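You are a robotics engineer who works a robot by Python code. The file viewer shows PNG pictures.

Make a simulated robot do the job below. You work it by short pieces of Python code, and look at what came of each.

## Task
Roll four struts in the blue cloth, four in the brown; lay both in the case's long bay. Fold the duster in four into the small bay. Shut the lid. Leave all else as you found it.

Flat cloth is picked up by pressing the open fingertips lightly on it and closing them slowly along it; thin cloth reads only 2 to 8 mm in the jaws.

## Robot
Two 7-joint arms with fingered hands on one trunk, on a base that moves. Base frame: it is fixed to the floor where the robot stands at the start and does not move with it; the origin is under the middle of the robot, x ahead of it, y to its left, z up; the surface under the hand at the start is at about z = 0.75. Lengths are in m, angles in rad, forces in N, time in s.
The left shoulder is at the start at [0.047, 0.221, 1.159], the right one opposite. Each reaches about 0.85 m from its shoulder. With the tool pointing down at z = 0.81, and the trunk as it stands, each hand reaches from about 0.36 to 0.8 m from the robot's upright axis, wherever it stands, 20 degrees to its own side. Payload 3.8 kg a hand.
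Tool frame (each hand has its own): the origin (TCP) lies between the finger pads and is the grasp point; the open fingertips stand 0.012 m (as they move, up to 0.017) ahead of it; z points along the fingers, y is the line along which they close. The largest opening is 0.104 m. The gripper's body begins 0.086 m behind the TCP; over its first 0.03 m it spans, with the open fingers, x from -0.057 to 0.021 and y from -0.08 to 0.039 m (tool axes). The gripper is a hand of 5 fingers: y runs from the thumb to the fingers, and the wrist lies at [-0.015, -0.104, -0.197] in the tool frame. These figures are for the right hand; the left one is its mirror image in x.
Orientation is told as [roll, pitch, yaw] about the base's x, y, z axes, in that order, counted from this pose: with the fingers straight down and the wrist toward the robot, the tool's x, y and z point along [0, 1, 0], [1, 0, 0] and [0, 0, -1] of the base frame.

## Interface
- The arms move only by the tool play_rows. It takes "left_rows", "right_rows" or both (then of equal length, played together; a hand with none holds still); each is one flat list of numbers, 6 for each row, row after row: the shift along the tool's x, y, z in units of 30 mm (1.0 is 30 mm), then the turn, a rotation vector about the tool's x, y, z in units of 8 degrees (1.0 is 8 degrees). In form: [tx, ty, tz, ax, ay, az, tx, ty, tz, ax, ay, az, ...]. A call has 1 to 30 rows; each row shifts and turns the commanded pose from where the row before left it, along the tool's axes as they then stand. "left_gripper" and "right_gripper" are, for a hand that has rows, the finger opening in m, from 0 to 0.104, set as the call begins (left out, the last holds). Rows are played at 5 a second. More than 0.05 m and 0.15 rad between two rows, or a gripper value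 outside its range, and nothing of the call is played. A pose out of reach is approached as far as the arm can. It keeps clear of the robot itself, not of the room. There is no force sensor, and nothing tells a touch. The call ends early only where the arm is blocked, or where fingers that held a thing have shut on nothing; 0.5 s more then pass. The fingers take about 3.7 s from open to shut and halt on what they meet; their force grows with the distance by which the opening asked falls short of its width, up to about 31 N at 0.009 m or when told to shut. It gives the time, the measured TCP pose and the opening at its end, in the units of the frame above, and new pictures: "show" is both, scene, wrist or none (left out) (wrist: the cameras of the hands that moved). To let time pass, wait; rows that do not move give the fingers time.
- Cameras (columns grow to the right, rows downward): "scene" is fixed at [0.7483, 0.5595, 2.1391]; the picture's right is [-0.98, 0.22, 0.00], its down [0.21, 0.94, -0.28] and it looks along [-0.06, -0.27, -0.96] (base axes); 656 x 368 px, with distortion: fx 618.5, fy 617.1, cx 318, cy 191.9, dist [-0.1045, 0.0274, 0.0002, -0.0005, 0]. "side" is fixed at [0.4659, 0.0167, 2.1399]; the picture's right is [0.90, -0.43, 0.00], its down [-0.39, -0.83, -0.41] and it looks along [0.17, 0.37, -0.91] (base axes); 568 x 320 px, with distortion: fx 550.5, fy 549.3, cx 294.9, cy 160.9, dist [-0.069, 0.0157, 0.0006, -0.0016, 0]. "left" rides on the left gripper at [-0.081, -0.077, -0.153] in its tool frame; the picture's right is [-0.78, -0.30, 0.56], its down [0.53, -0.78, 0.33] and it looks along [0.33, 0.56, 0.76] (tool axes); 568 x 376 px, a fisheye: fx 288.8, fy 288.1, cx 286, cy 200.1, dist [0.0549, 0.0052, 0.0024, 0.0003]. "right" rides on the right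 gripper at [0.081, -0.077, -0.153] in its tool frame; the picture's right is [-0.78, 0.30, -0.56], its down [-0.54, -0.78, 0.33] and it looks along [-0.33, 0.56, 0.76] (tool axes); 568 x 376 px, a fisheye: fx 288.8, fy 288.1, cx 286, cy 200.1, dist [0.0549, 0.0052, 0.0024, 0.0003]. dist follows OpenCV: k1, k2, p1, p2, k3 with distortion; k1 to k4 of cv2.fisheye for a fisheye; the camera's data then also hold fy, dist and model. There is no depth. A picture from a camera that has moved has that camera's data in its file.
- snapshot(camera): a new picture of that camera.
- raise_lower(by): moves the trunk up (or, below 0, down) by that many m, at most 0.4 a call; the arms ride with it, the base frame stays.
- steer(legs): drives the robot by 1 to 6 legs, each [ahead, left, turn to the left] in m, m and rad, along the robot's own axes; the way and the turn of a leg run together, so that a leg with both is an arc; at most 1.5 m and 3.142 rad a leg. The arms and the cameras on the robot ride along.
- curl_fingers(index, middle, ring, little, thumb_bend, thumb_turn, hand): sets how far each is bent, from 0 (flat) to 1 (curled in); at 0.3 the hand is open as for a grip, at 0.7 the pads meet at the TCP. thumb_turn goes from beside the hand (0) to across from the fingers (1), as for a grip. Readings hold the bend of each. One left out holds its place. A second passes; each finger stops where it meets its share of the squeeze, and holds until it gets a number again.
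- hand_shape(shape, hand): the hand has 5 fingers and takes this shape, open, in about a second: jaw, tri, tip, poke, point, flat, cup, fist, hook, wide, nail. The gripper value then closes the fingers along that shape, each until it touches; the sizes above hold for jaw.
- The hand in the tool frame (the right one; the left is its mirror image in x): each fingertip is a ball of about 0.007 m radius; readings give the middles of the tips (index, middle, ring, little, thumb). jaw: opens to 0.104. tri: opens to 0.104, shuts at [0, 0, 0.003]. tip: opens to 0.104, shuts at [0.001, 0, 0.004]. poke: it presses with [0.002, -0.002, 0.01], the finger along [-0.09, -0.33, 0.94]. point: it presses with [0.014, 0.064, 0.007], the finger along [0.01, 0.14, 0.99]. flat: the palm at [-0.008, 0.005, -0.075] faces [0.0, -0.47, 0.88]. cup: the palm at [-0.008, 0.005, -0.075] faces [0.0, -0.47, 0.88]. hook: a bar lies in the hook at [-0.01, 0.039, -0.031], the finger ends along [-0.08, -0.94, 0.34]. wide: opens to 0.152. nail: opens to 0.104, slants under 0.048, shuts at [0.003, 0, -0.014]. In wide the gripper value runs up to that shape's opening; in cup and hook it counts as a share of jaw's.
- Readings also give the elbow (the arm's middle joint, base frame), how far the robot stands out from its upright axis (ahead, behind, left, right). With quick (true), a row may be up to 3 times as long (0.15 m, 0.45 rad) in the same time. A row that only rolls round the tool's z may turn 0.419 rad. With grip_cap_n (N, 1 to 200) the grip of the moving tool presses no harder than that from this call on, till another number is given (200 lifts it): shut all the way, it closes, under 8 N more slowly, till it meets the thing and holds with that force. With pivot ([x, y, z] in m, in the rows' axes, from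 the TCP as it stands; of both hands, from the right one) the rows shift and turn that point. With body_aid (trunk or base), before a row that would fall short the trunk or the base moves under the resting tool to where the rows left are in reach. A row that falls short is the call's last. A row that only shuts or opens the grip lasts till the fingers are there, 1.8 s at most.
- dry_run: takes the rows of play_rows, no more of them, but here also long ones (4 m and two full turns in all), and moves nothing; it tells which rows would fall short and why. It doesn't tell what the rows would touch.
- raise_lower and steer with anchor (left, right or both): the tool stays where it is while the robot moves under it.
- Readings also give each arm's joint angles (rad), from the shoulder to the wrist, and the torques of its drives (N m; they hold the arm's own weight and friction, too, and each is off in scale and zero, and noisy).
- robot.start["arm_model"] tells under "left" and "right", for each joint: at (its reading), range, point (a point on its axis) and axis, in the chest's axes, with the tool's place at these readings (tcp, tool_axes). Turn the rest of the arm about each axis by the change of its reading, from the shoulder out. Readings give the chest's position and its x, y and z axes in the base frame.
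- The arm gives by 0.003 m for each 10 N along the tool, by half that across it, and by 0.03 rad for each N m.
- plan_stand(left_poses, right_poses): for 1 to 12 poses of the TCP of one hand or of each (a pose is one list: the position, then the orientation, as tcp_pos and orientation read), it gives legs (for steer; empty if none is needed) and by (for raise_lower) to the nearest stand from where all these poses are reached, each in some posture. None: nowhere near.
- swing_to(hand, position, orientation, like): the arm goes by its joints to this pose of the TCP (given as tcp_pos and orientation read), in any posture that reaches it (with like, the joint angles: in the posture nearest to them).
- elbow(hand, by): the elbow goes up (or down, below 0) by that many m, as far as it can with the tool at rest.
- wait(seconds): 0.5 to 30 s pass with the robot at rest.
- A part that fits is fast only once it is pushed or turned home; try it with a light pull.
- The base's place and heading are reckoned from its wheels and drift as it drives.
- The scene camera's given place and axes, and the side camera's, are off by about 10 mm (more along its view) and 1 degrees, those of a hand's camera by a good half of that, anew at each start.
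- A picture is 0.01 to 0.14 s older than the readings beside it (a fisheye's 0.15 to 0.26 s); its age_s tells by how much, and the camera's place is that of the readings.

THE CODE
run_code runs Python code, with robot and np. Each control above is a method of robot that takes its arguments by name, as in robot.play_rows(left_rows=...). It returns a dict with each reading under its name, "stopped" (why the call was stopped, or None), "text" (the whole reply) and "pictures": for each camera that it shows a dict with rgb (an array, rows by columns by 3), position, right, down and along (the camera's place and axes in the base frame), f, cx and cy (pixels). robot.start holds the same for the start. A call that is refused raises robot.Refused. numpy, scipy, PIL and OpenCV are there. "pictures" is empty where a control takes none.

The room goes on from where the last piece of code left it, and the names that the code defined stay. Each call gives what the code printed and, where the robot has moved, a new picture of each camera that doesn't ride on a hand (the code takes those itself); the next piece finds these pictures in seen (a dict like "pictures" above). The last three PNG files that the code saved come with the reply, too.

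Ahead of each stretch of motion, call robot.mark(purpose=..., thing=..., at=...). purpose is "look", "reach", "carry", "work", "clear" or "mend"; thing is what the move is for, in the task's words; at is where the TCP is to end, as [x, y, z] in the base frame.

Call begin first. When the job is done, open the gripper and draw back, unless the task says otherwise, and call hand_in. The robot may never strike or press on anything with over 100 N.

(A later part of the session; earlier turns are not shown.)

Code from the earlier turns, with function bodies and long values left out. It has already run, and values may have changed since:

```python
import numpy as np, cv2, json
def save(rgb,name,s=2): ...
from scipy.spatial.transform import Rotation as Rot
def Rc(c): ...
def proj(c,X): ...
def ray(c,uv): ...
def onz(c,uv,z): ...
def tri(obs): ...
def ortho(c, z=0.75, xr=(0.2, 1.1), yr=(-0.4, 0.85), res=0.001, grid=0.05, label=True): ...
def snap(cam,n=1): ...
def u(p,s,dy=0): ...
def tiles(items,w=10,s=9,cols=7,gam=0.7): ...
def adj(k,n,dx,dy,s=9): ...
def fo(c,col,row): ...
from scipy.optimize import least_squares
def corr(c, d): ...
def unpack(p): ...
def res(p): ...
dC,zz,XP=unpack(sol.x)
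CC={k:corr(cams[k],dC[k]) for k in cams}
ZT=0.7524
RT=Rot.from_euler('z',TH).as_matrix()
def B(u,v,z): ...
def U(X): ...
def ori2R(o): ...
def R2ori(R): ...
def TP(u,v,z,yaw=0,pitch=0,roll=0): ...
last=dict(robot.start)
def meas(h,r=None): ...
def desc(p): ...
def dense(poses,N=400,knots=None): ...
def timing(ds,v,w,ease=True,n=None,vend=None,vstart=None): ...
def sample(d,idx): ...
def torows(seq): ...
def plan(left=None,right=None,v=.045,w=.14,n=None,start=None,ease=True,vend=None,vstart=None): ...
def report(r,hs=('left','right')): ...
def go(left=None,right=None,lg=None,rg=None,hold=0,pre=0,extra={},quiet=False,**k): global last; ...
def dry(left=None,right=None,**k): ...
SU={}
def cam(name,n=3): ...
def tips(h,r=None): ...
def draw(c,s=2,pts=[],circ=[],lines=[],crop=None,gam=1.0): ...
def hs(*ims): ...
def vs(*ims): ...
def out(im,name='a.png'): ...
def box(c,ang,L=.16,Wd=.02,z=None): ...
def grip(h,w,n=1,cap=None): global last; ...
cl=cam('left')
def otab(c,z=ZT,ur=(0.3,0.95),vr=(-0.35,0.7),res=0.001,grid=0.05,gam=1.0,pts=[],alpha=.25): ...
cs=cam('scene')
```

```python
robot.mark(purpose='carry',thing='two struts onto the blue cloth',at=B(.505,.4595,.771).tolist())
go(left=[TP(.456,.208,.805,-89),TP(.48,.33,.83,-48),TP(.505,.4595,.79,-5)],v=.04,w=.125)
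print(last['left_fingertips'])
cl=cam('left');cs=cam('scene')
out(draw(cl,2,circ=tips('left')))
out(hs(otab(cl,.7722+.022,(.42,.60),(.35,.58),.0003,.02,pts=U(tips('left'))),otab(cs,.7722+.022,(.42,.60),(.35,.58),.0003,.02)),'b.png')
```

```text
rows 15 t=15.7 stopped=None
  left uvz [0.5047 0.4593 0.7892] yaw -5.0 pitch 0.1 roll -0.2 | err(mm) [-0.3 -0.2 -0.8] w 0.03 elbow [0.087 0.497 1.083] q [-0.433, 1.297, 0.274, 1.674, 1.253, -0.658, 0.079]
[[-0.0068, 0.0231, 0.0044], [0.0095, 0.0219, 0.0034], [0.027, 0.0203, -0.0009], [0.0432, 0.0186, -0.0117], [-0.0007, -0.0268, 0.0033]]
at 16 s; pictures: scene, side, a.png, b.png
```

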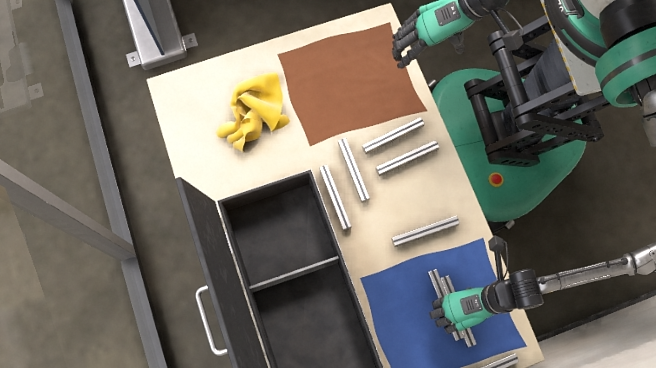

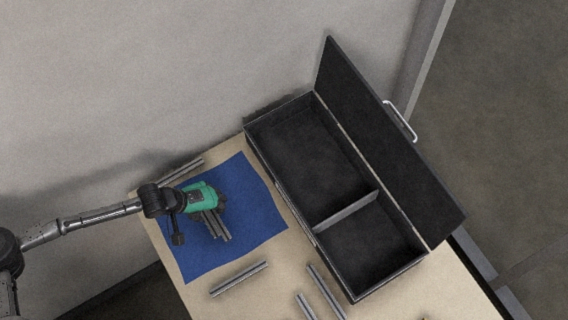

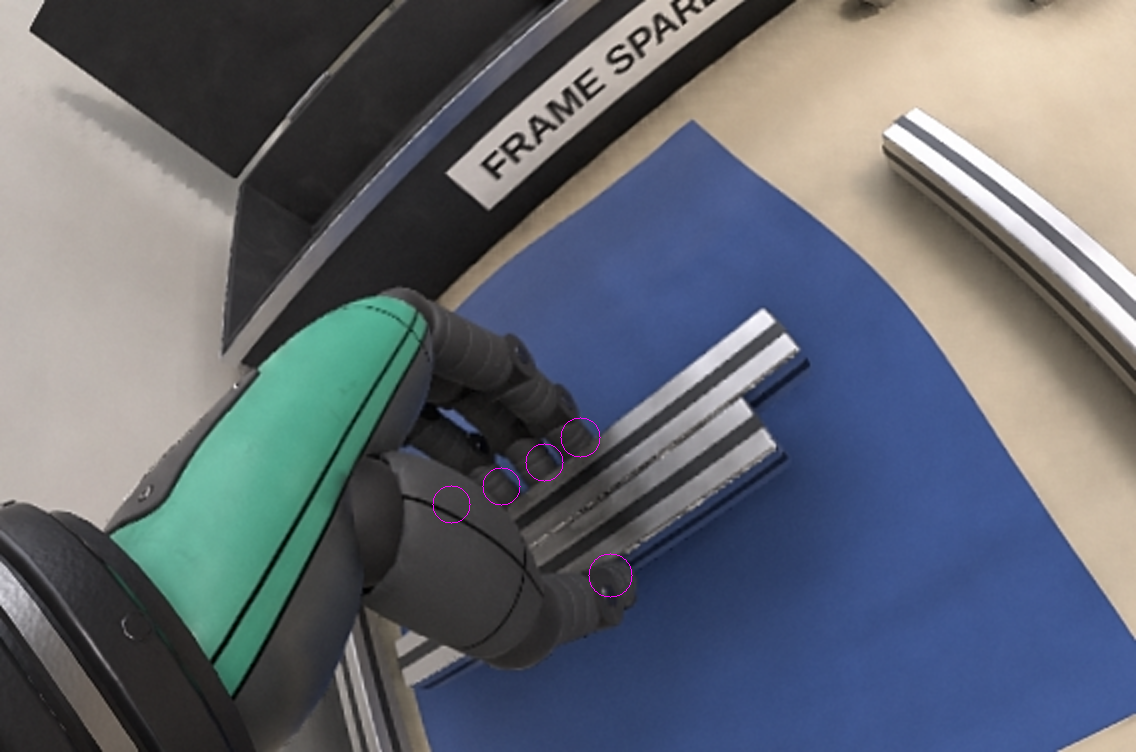

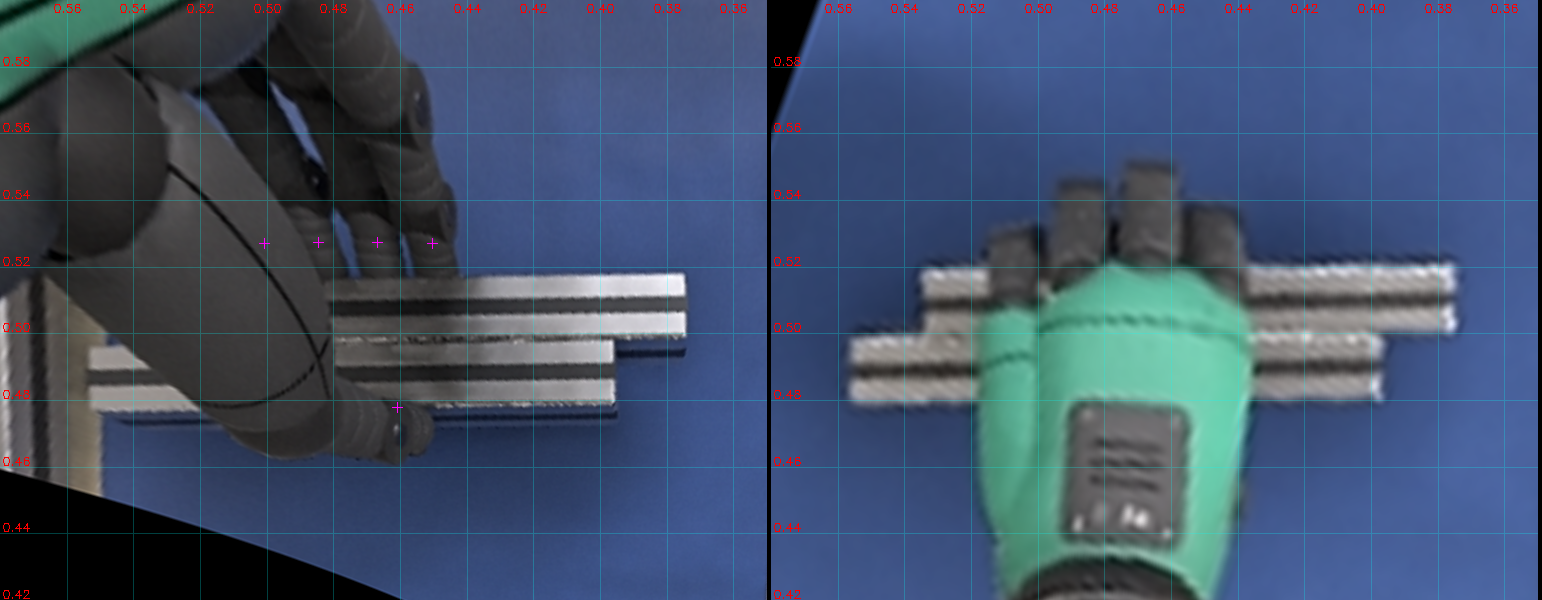

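```python
def toolplane(c,pose,x,res=.0002,yr=(-.08,.08),zr=(-.10,.02)):
    ys=np.arange(*yr,res); zs=np.arange(*zr,res); Zz,Yy=np.meshgrid(zs,ys,indexing='ij')
    uv=proj(c,pose[0]+np.stack([np.full_like(Yy,x),Yy,Zz],-1)@pose[1].T).astype(np.float32)
    im=cv2.remap(c['rgb'],uv[...,0],uv[...,1],cv2.INTER_CUBIC); im=(255*(im/255.)**.6).astype(np.uint8); ov=im.copy()
    for y in np.arange(yr[0],yr[1],.01): cc=int(round((y-yr[0])/res)); cv2.line(ov,(cc,0),(cc,im.shape[0]),(0,255,255),1); cv2.putText(im,'%d'%round(y*1000),(cc,10),0,.4,(255,0,0),1)
    for z in np.arange(zr[0],zr[1],.01): r=int(round((z-zr[0])/res)); cv2.line(ov,(0,r),(im.shape[1],r),(0,255,255),1); cv2.putText(im,'%d'%round(z*1000),(0,r),0,.4,(255,0,0),1)
    return cv2.addWeighted(im,.75,ov,.25,0)
out(hs(toolplane(cl,meas('left'),-.007,yr=(-.05,.09)),toolplane(CC['L'],meas('left',robot.start),-.007,yr=(-.05,.09))),'b.png')
go(left=[TP(.506,.4595,.7712,-5.3)],v=.015)
robot.mark(purpose='clear',thing='two struts on the blue cloth',at=B(.506,.4595,.7712).tolist())
grip('left',.056)
cl=cam('left')
out(draw(cl,2,circ=tips('left')))
```

```text
rows 2 t=19.4 stopped=None
  left uvz [0.5055 0.4594 0.771 ] yaw -5.4 pitch 0.1 roll 0.3 | err(mm) [-0.5 -0.1 -0.2] w 0.03 elbow [0.093 0.497 1.082] q [-0.36, 1.309, 0.15, 1.639, 1.25, -0.602, 0.075]
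t=20.9 stopped=None
  left uvz [0.5059 0.4596 0.772 ] yaw -5.4 pitch 0.1 roll 0.3 | err(mm) [-0.1  0.1  0.8] w 0.0561 elbow [0.094 0.497 1.082] q [-0.36, 1.311, 0.152, 1.639, 1.25, -0.604, 0.075]
  tips [[-0.0058, 0.0348, 0.0038], [0.0113, 0.0355, 0.0052], [0.0271, 0.0346, -0.0003], [0.0431, 0.0382, -0.0118], [-0.0007, -0.0358, 0.0034]] bend [0.49, 0.49, 0.49, 0.48, 0.48, 1.0]
at 21 s; pictures: scene, side, b.png, a.png
```

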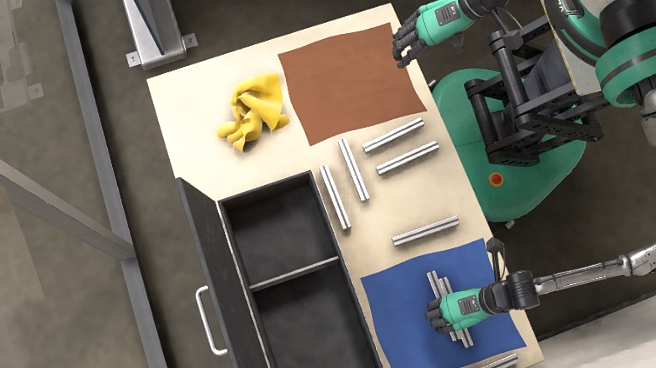

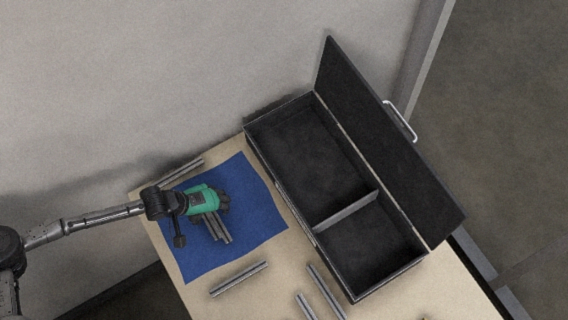

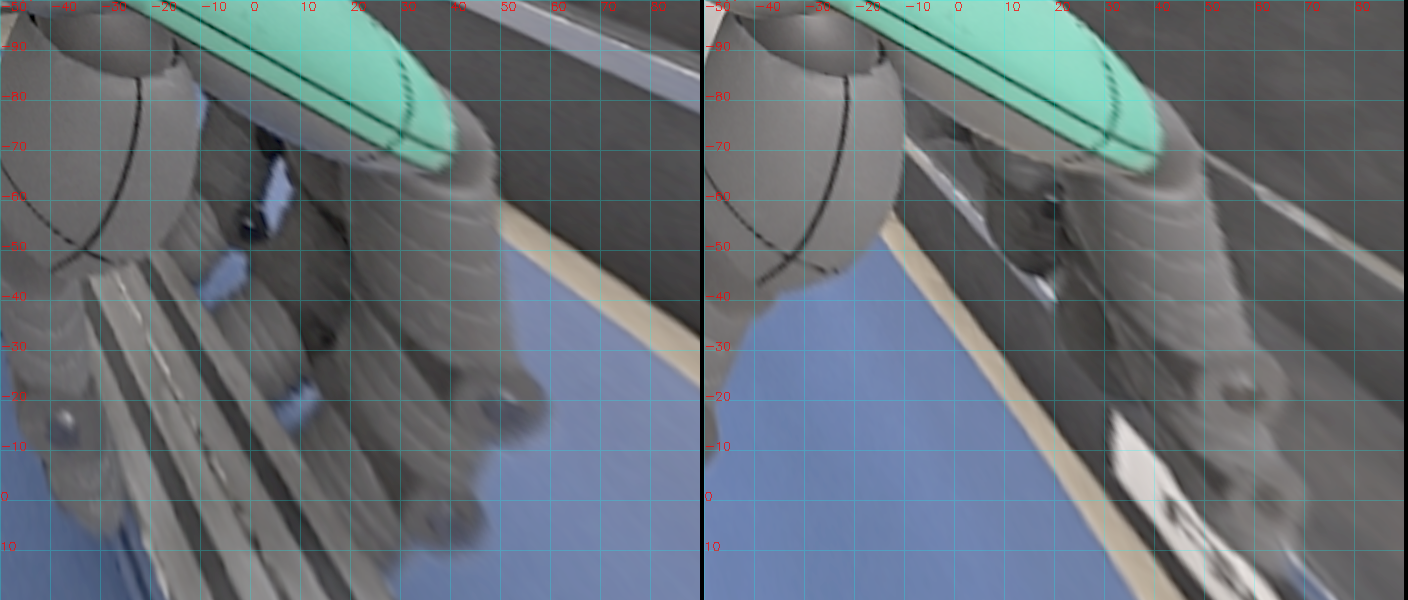

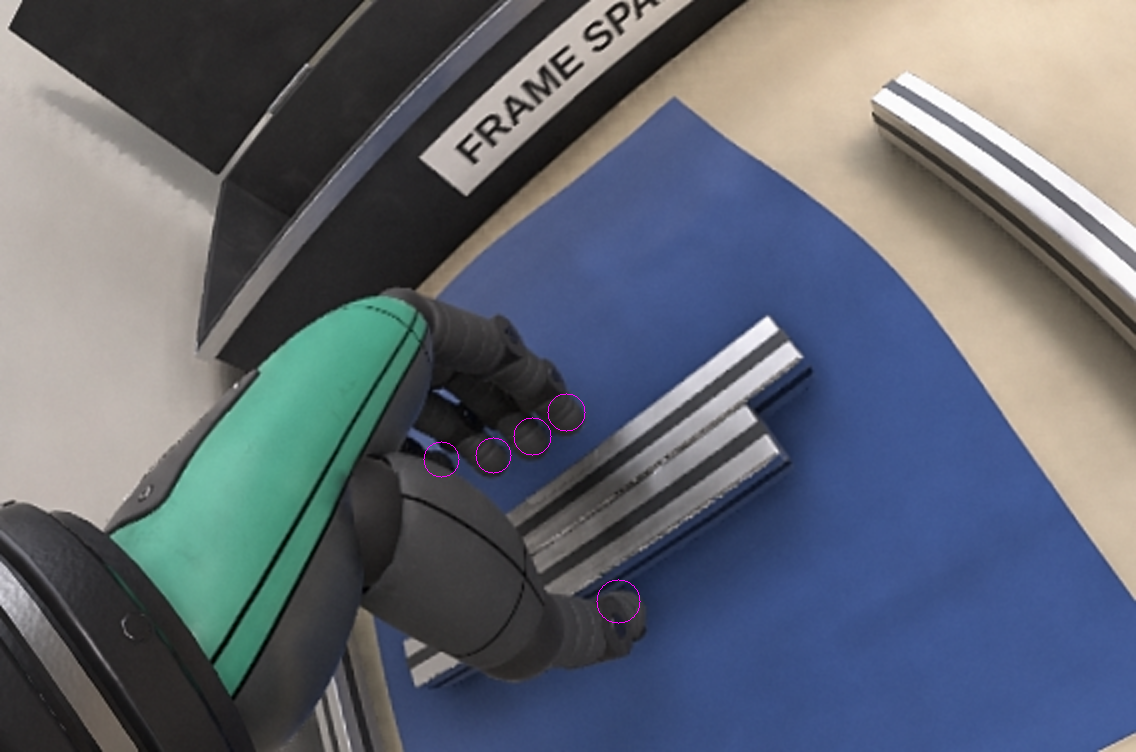

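```python
go(left=[TP(.503,.468,.825,3)],v=.04)
robot.mark(purpose='reach',thing='the strut by the wall',at=B(.479,.615,.77).tolist())
last=robot.hand_shape(shape='tip',hand='left'); print(last['left_fingertips'],last['left_bend'])
r=dry(left=[TP(.479,.575,.835,80,-12),TP(.479,.605,.815,92,-15),TP(.479,.615,.77,92,-15)])
```

```text
rows 4 t=22.2 stopped=None
  left uvz [0.5024 0.4679 0.8256] yaw 3.2 pitch -0.2 roll 0.1 | err(mm) [-0.6 -0.1  0.6] w 0.0561 elbow [0.072 0.497 1.077] q [-0.524, 1.239, 0.478, 1.77, 1.1, -0.799, 0.283]
[[-0.0018, 0.0578, 0.0023], [0.0089, -0.0042, -0.0419], [0.0254, -0.0073, -0.0535], [0.0366, -0.0089, -0.0561], [-0.0006, -0.0589, 0.0022]] [0.3, 0.9, 0.93, 0.92, 0.34, 0.97]
14 rows: every row is in reach
left fingertips at the last pose, as now bent (base frame): [[0.402, 0.719, 0.783], [0.402, 0.647, 0.81], [0.387, 0.64, 0.82], [0.376, 0.635, 0.822], [0.417, 0.607, 0.753]]
at 23 s; pictures: scene, side
```

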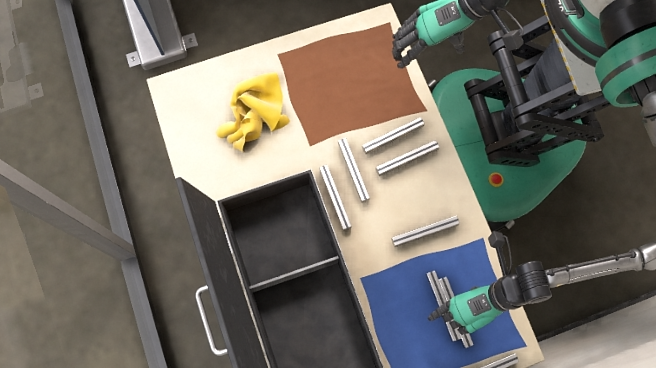

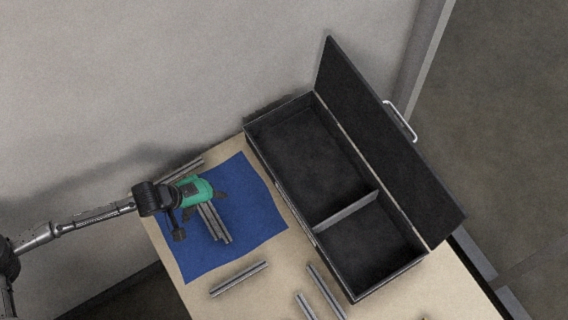

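```python
go(left=[TP(.487,.54,.83,50,-8),TP(.479,.603,.805,92,-15)],lg=.031,w=.125)
print(last['left_fingertips'],last['left_bend']); print(U(tips('left')))
cl=cam('left');cd=cam('side',5)
out(draw(cl,2.5,circ=tips('left'),lines=[box(SU[8][0],SU[8][1]),[B(.339,.6427,ZT),B(.69,.6427,ZT)],[B(.339,.655,ZT),B(.69,.655,ZT)]]))
out(draw(cd,7,circ=tips('left'),crop=(110,120,260,240),gam=.7),'b.png')
```

```text
rows 13 t=26.3 stopped=None
  left uvz [0.4784 0.6027 0.8056] yaw 91.8 pitch -14.9 roll 0.2 | err(mm) [-0.6 -0.3  0.6] w 0.0288 elbow [0.141 0.45  0.998] q [0.218, 0.986, -0.087, 1.475, 0.087, -1.635, 1.665]
[[-0.0002, 0.0219, 0.0038], [0.0103, -0.0032, -0.0473], [0.0249, -0.0065, -0.0548], [0.0362, -0.0081, -0.0608], [-0.0003, -0.0228, 0.0034]] [0.58, 0.93, 0.95, 0.96, 0.59, 1.0]
[[0.4779 0.6248 0.8076]
 [0.4687 0.5871 0.8505]
 [0.4543 0.5816 0.857 ]
 [0.4432 0.5781 0.8624]
 [0.4794 0.5816 0.7965]]
at 26 s; pictures: scene, side, a.png, b.png
```

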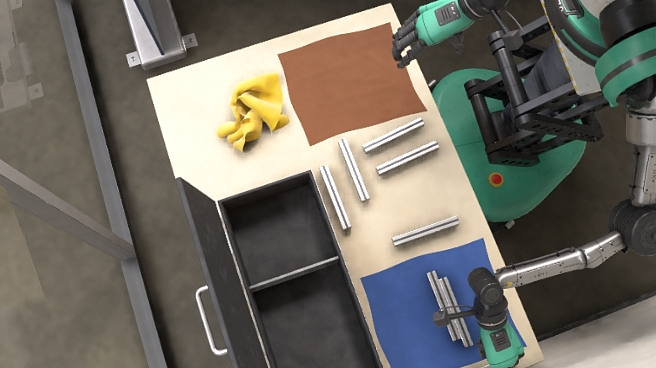

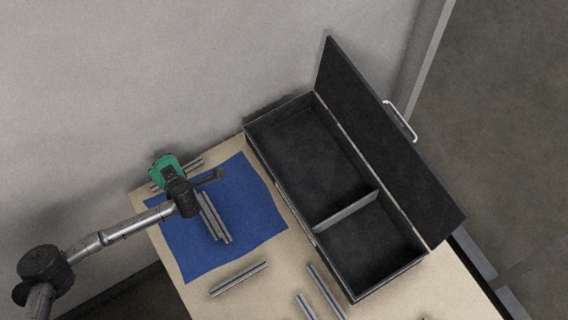

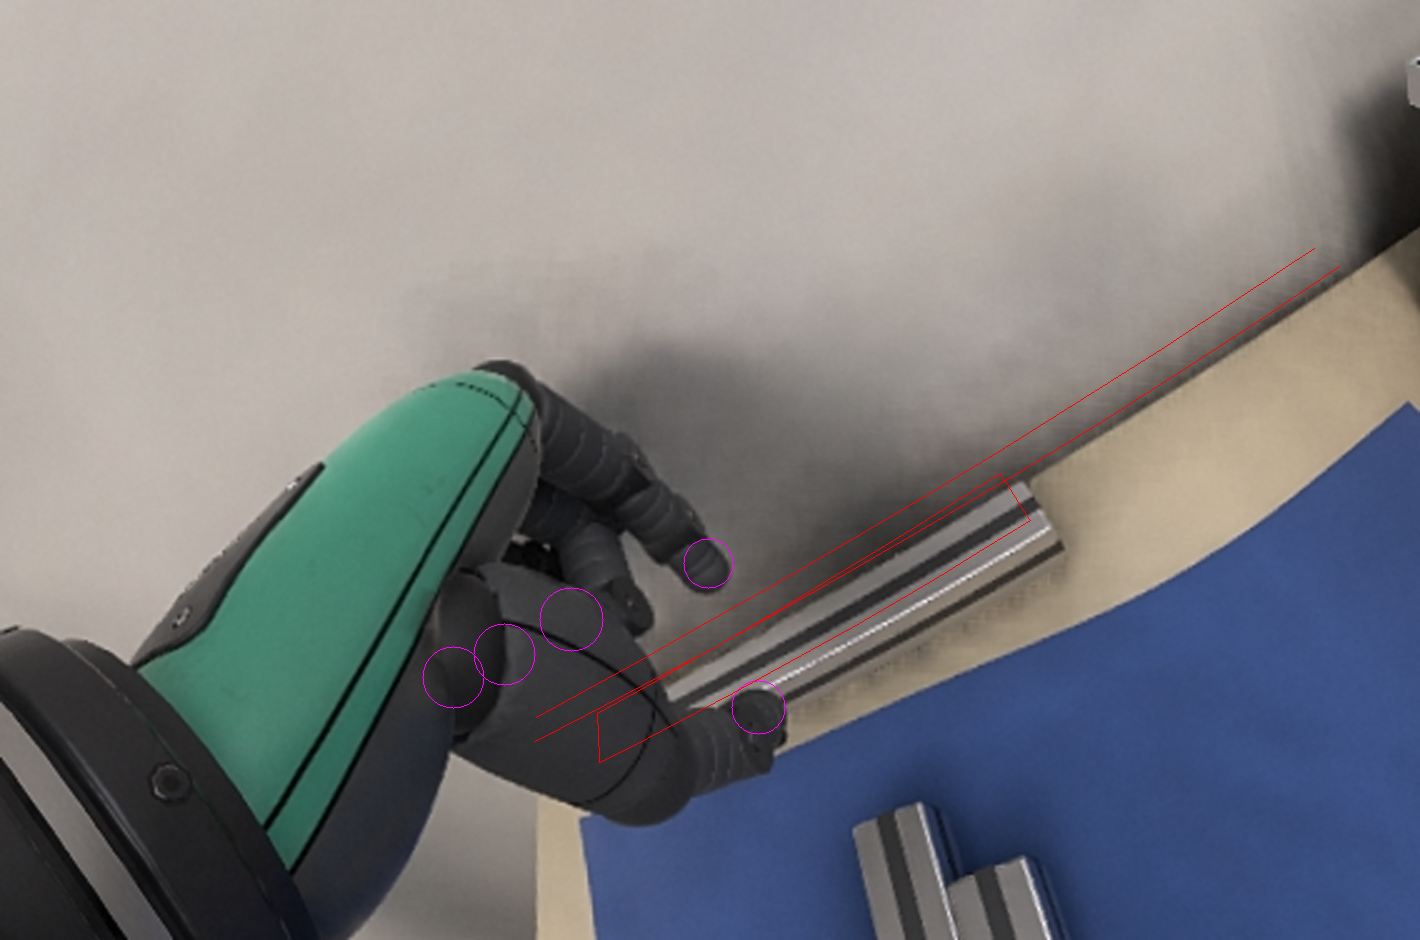

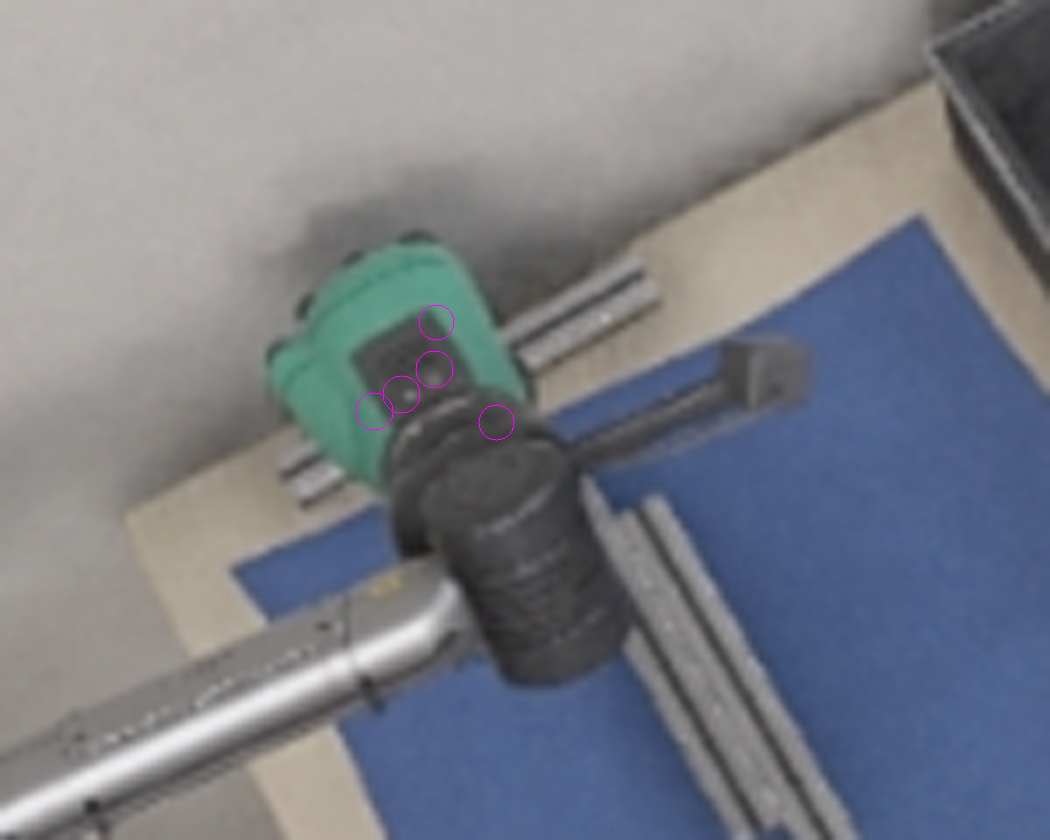

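```python
def fitoff(c,prs,rot=False):
    def f(d):
        c2=dict(c); c2['position']=c['position']+RT@d[:3]
        if rot: c2=corr(c2,np.r_[0,0,0,d[3:]])
        r=np.concatenate([proj(c2,X)-np.array(uv) for X,uv in prs])
        return np.r_[r,d[3:]/np.radians(.5)] if rot else r
    s=least_squares(f,np.zeros(6 if rot else 3)); return s.x,np.round(s.fun,1)
prs=[(XP['blNL'],u((580,818),2.5)),(XP['blFL'],u((1408,401),2.5)),(XP['s8f'],u((1037,503),2.5))]
print(fitoff(cl,prs)); print(fitoff(cl,prs,True))
out(hs(otab(cl,ZT+.002,(.32,.70),(.50,.68),.0004,.02,pts=[U(XP['blNL']),U(XP['blFL'])]),otab(cl,.7727,(.32,.70),(.50,.68),.0004,.02,pts=[U(XP['s8f']),U(XP['s8n'])]),otab(cl,.7677,(.32,.70),(.50,.68),.0004,.02,pts=[U(XP['s8f']),U(XP['s8n'])])))
```

```text
(array([-0.0046,  0.0048,  0.0006]), array([ 1.3, -0.4,  1.5,  0.2, -2.1, -0.1]))
(array([-0.0076,  0.0045,  0.0013,  0.0049,  0.0102, -0.0027]), array([ 0.8,  0. ,  0.9,  0.3, -1.3, -0.4,  0.6,  1.2, -0.3]))
at 26 s; pictures: a.png
```

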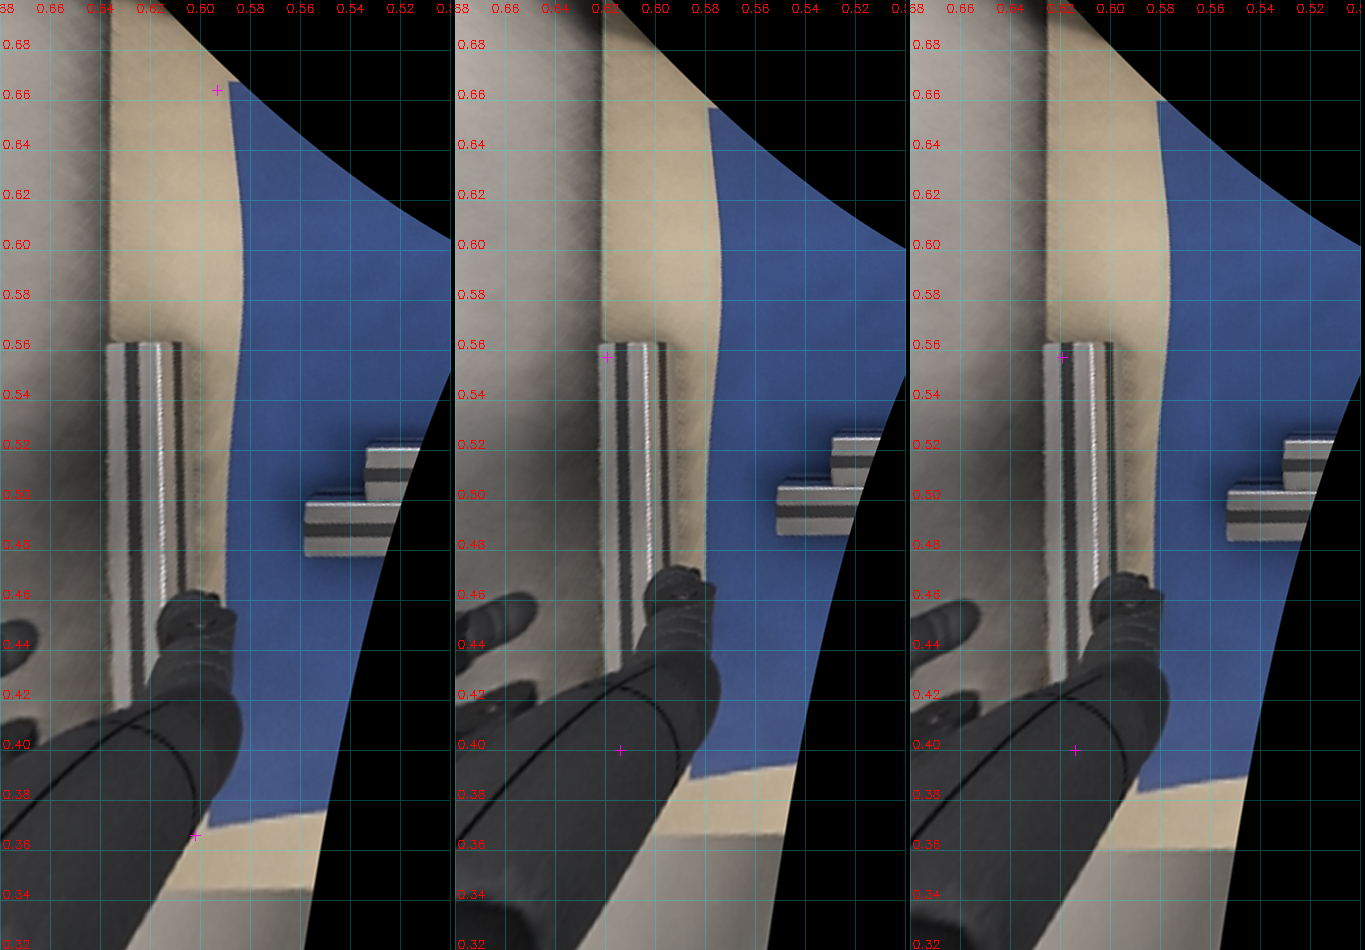

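```python
go(left=[TP(.484,.6095,.788,91.3,-13),TP(.484,.610,.7695,91.3,-12)],v=.018)
grip('left',0.0,cap=22)
print(U(tips('left')))
cl=cam('left')
out(draw(cl,2.5,circ=tips('left')))
```

```text
rows 3 t=27.5 stopped=None
  left uvz [0.4832 0.6098 0.7699] yaw 91.2 pitch -12.1 roll -0.1 | err(mm) [-0.8 -0.2  0.4] w 0.0291 elbow [0.146 0.442 0.988] q [0.25, 0.937, -0.105, 1.358, 0.089, -1.527, 1.653]
t=28.8 stopped=None
  left uvz [0.4833 0.6097 0.7701] yaw 91.2 pitch -12.1 roll -0.1 | err(mm) [-0.7 -0.3  0.6] w 0.0138 elbow [0.146 0.442 0.988] q [0.25, 0.937, -0.105, 1.358, 0.089, -1.527, 1.653]
  tips [[-0.001, 0.0134, 0.0039], [0.0091, -0.0031, -0.0527], [0.0255, -0.0067, -0.06], [0.0362, -0.0067, -0.0657], [0.0002, -0.0152, 0.0028]] bend [0.65, 0.96, 0.98, 0.99, 0.63, 1.0]
[[0.484  0.6237 0.7691]
 [0.4744 0.5955 0.821 ]
 [0.4581 0.5901 0.8273]
 [0.4474 0.5886 0.8329]
 [0.4834 0.5954 0.7642]]
at 29 s; pictures: scene, side, a.png
```

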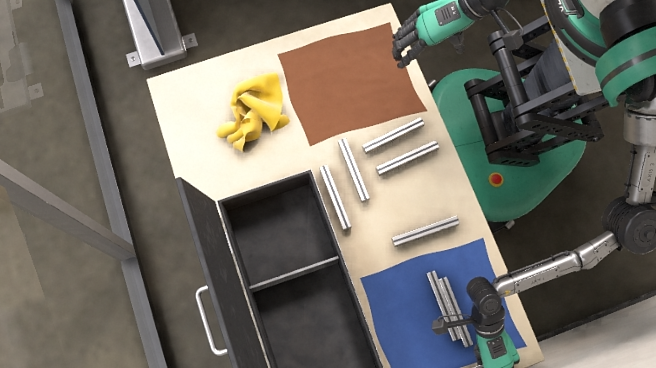

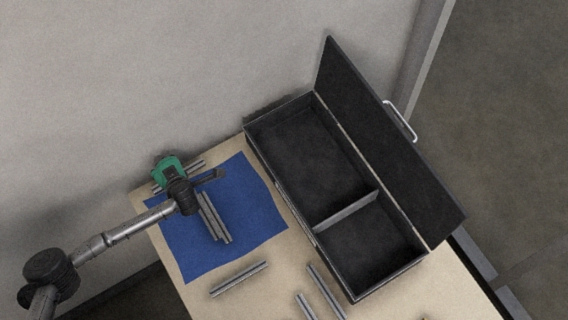

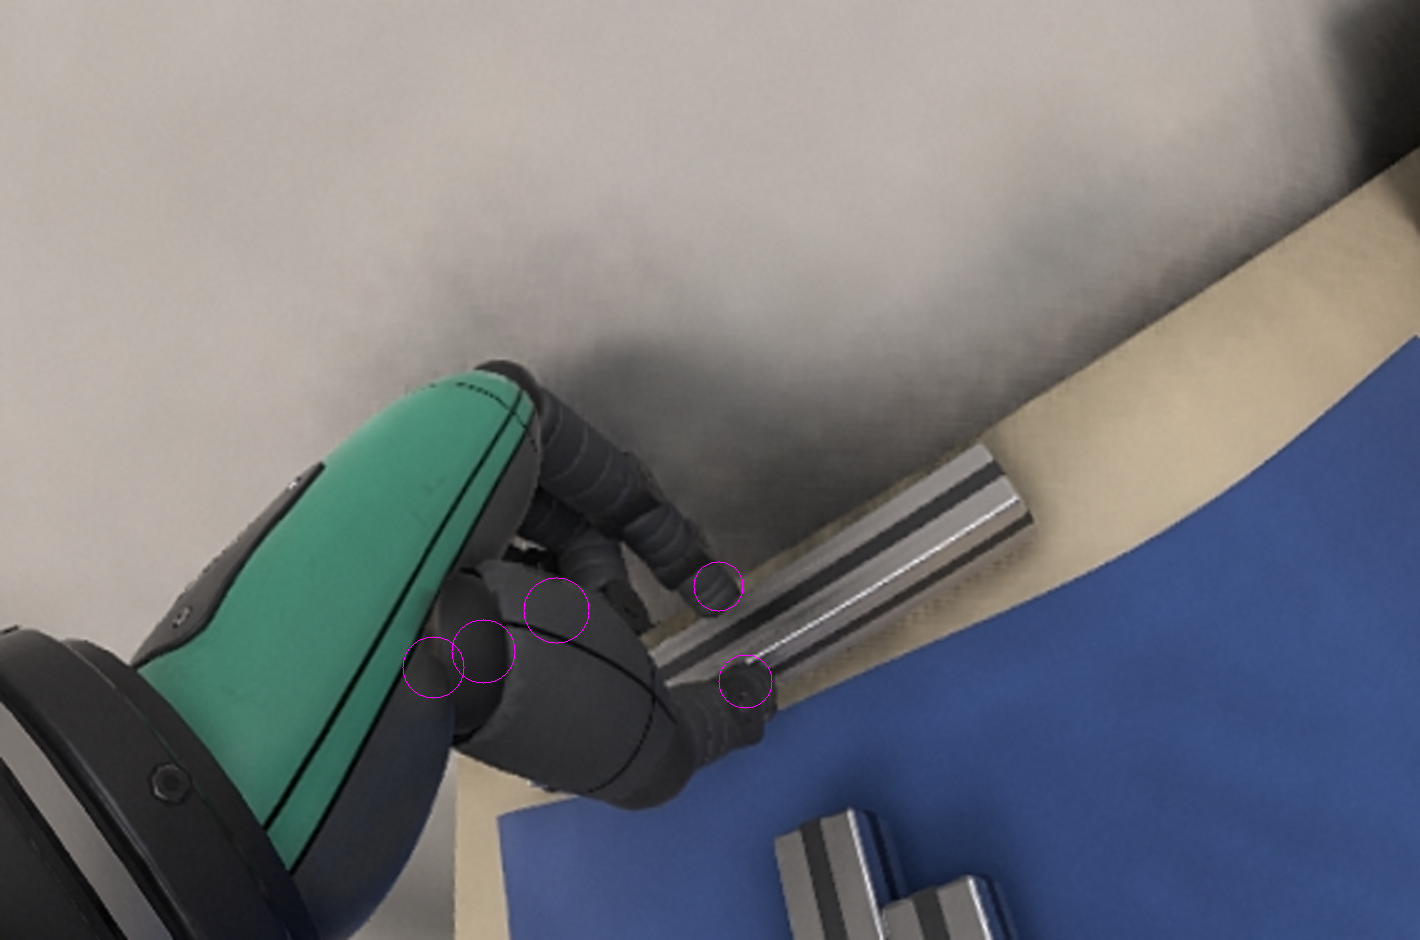

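```python
r=dry(left=[TP(.484,.604,.80,91.3,-12),TP(.485,.53,.825,91,-12),TP(.486,.32,.82,90,-12),TP(.487,.238,.795,90,-12),TP(.487,.236,.7695,90,-12),TP(.487,.245,.82,90,-5),TP(.487,.259,.768,90,0),TP(.487,.259,.81,90,0),TP(.5,.464,.82,0,0)])
AM=robot.start['arm_model']
def chest(r=None):
    r=r or last; return np.array(r['chest position']),np.array(r['chest axes']).T
def fk(h,q,ch=None):
    m=AM[h]; R=np.eye(3); t=np.zeros(3); pts=[]
    for i in range(7):
        a=np.array(m['axis'][i]); p=np.array(m['point'][i]); pts.append(R@p+t)
        Ri=Rot.from_rotvec(a/np.linalg.norm(a)*(q[i]-m['at'][i])).as_matrix()
        t=R@(p-Ri@p)+t; R=R@Ri
    cp,cR=ch or chest()
    return cp+cR@(R@np.array(m['tcp'])+t), cR@R@np.array(m['tool_axes']).T, cp+np.array(pts)@cR.T
for h in('left','right'):
    p,R,J=fk(h,last[h+'_joint angles']); print(h,desc((p,R))); print(U(J)); print((J[5]-p)@R)
print(last['chest position'],last['chest axes'],last['trunk travel left (down, up)'])
```

```text
26 rows: every row is in reach
left fingertips at the last pose, as now bent (base frame): [[0.46, 0.516, 0.816], [0.443, 0.524, 0.872], [0.437, 0.54, 0.88], [0.436, 0.551, 0.886], [0.431, 0.514, 0.817]]
left uvz [0.4833 0.6094 0.7702] yaw 91.3 pitch -12.1 roll -0.1
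[[0.0632 0.1458 1.1583]
 [0.0707 0.2145 1.1583]
 [0.0845 0.2839 1.1067]
 [0.1461 0.4411 0.9876]
 [0.2491 0.4653 0.9611]
 [0.4713 0.4657 0.9412]
 [0.4704 0.5072 0.9052]]
[ 0.0149 -0.1045 -0.1972]
right uvz [0.4293 0.0188 1.0972] yaw -6.1 pitch 0.1 roll -0.3
[[ 0.0302 -0.1565  1.1582]
 [ 0.0227 -0.2251  1.1582]
 [ 0.0968 -0.2587  1.1909]
 [ 0.2797 -0.3095  1.2722]
 [ 0.3124 -0.2066  1.2876]
 [ 0.3245  0.0159  1.2948]
 [ 0.3572  0.0122  1.2508]]
[-0.0151 -0.1044 -0.1973]
[0.0076, -0.0001, 1.1631] [[0.9917, 0.0, -0.1288], [0.0, 1.0, -0.0001], [0.1288, 0.0001, 0.9917]] [-0.236, 0.221]
at 29 s; pictures: scene, side
```

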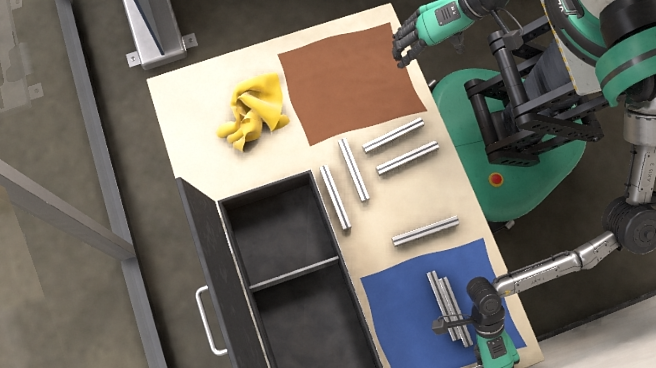

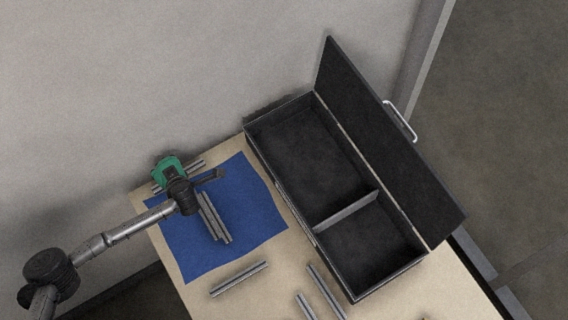

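```python
robot.mark(purpose='carry',thing='the wall strut, beside the next strut to pair them',at=B(.487,.236,.7695).tolist())
go(left=[TP(.484,.603,.80,91.3,-12),TP(.485,.53,.825,91,-12),TP(.486,.32,.815,90.5,-12),TP(.487,.236,.785,90,-12)],v=.042)
print(last['left_fingertips'])
cl=cam('left');cs=cam('scene')
out(draw(cl,2,circ=tips('left')))
out(hs(otab(cl,.7727,(.38,.60),(.19,.35),.0003,.02),otab(cl,.7727+.0155,(.38,.60),(.19,.35),.0003,.02,pts=U(tips('left'))),otab(cs,.7727,(.38,.60),(.19,.35),.0003,.02)),'b.png')
```

```text
rows 13 t=32.3 stopped=None
  left uvz [0.487  0.2355 0.7858] yaw 90.0 pitch -12.0 roll 0.0 | err(mm) [-0.  -0.5  0.8] w 0.0123 elbow [0.313 0.356 1.074] q [1.356, 0.705, -1.714, 1.648, 0.897, -2.011, 2.672]
[[-0.0003, 0.0131, 0.004], [0.0092, -0.0023, -0.0592], [0.0247, -0.004, -0.0667], [0.0374, -0.0049, -0.0712], [-0.0044, -0.0164, 0.0028]]
at 32 s; pictures: scene, side, a.png, b.png
```

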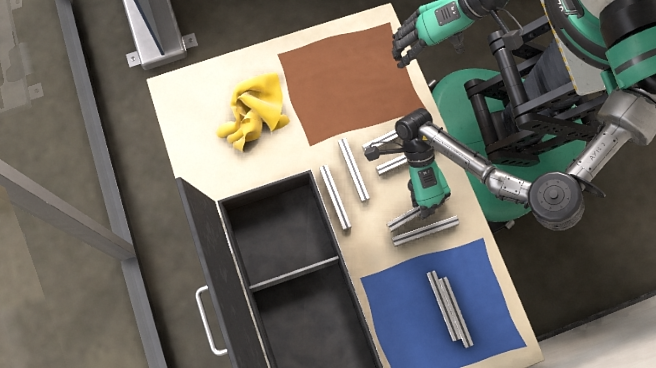

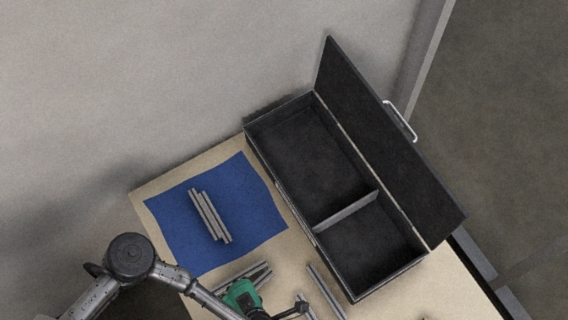

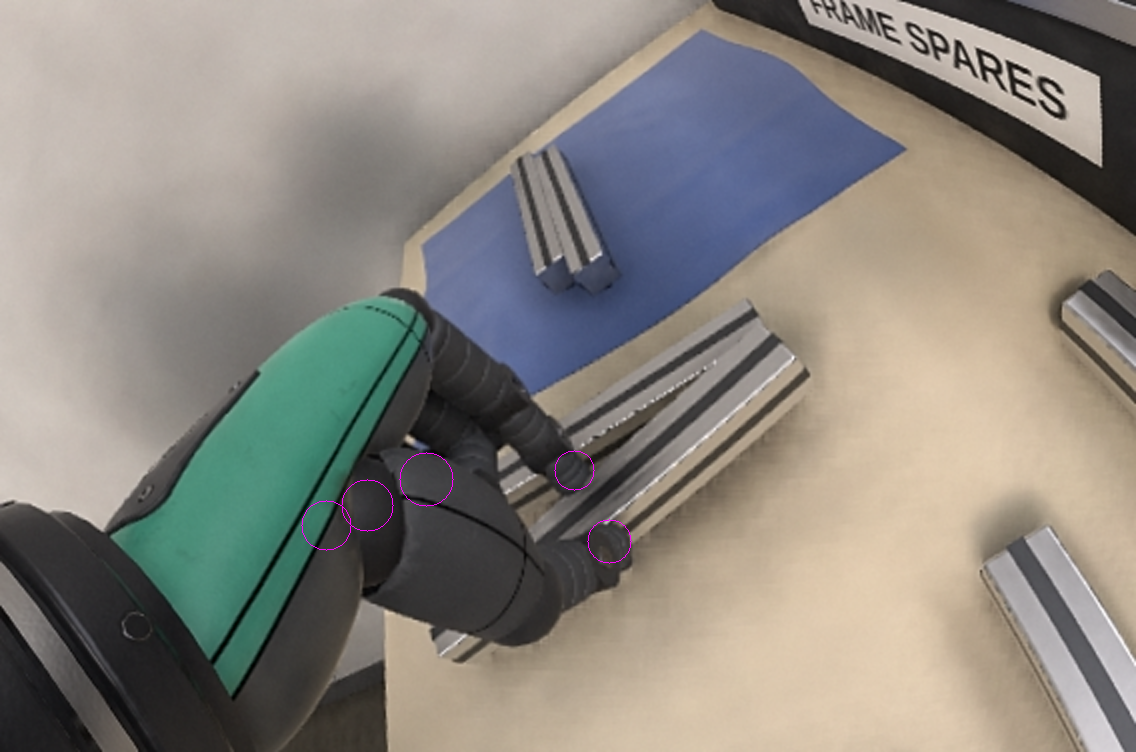

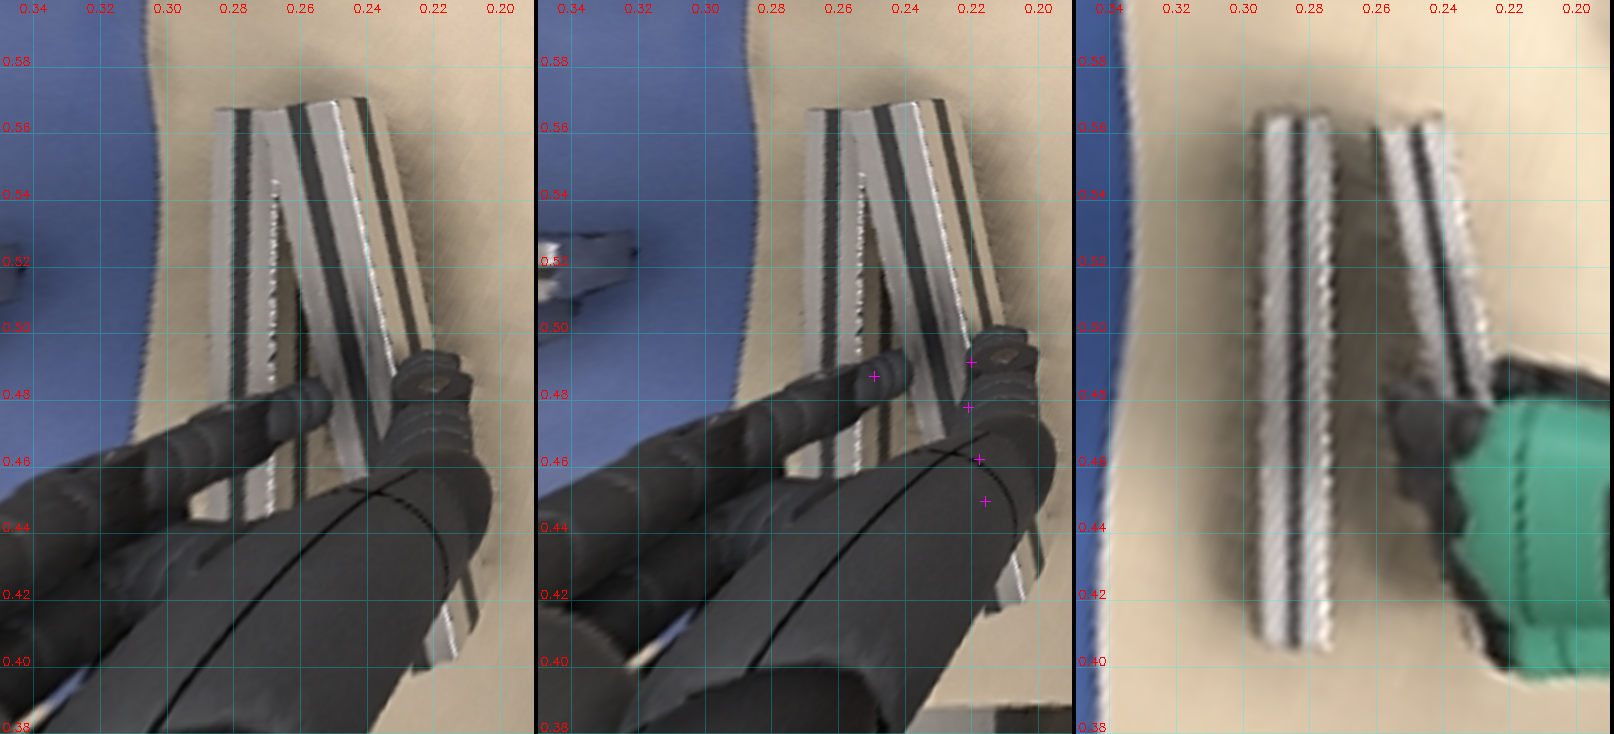

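```python
go(left=[TP(.487,.2325,.7715,79,-12)],v=.015)
robot.mark(purpose='clear',thing='the wall strut',at=B(.487,.245,.815).tolist())
grip('left',.03)
go(left=[TP(.487,.233,.795,79,-10),TP(.487,.25,.822,86,0)],v=.04)
robot.mark(purpose='reach',thing='the second pair of struts for the blue cloth',at=B(.49,.255,.768).tolist())
last=robot.hand_shape(shape='jaw',hand='left'); print(last['left_fingertips'],last['left_gripper_width'])
cl=cam('left');cs=cam('scene')
out(draw(cl,2,circ=tips('left')))
out(hs(otab(cl,.7727,(.38,.60),(.19,.35),.0003,.02,pts=U(tips('left'))),otab(cs,.7727,(.38,.60),(.19,.35),.0003,.02)),'b.png')
```

```text
rows 2 t=33.1 stopped=None
  left uvz [0.4871 0.2321 0.7721] yaw 78.8 pitch -11.9 roll 0.2 | err(mm) [ 0.1 -0.4  0.6] w 0.0123 elbow [0.309 0.365 1.074] q [1.356, 0.737, -1.775, 1.73, 0.782, -1.927, 2.574]
t=34.7 stopped=None
  left uvz [0.4872 0.2321 0.7725] yaw 78.9 pitch -11.9 roll 0.1 | err(mm) [ 0.2 -0.4  1. ] w 0.0324 elbow [0.309 0.365 1.074] q [1.356, 0.738, -1.775, 1.73, 0.782, -1.927, 2.574]
  tips [[0.0001, 0.0217, 0.0036], [0.0086, -0.0043, -0.0487], [0.0256, -0.0053, -0.0569], [0.0371, -0.0077, -0.0639], [0.0004, -0.0216, 0.0029]] bend [0.58, 0.94, 0.96, 0.97, 0.57, 1.0]
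rows 4 t=36.6 stopped=None
  left uvz [0.4865 0.2499 0.8214] yaw 85.9 pitch -0.1 roll -0.1 | err(mm) [-0.5 -0.1 -0.6] w 0.0321 elbow [0.283 0.41  1.102] q [1.422, 0.93, -1.641, 1.847, 0.967, -1.88, 2.546]
[[-0.0056, 0.0563, 0.0026], [0.0117, 0.0561, 0.0036], [0.0274, 0.0516, 0.0023], [0.0438, 0.0465, -0.0134], [-0.0002, -0.0593, 0.0023]] 0.102
at 38 s; pictures: scene, side, a.png, b.png
```

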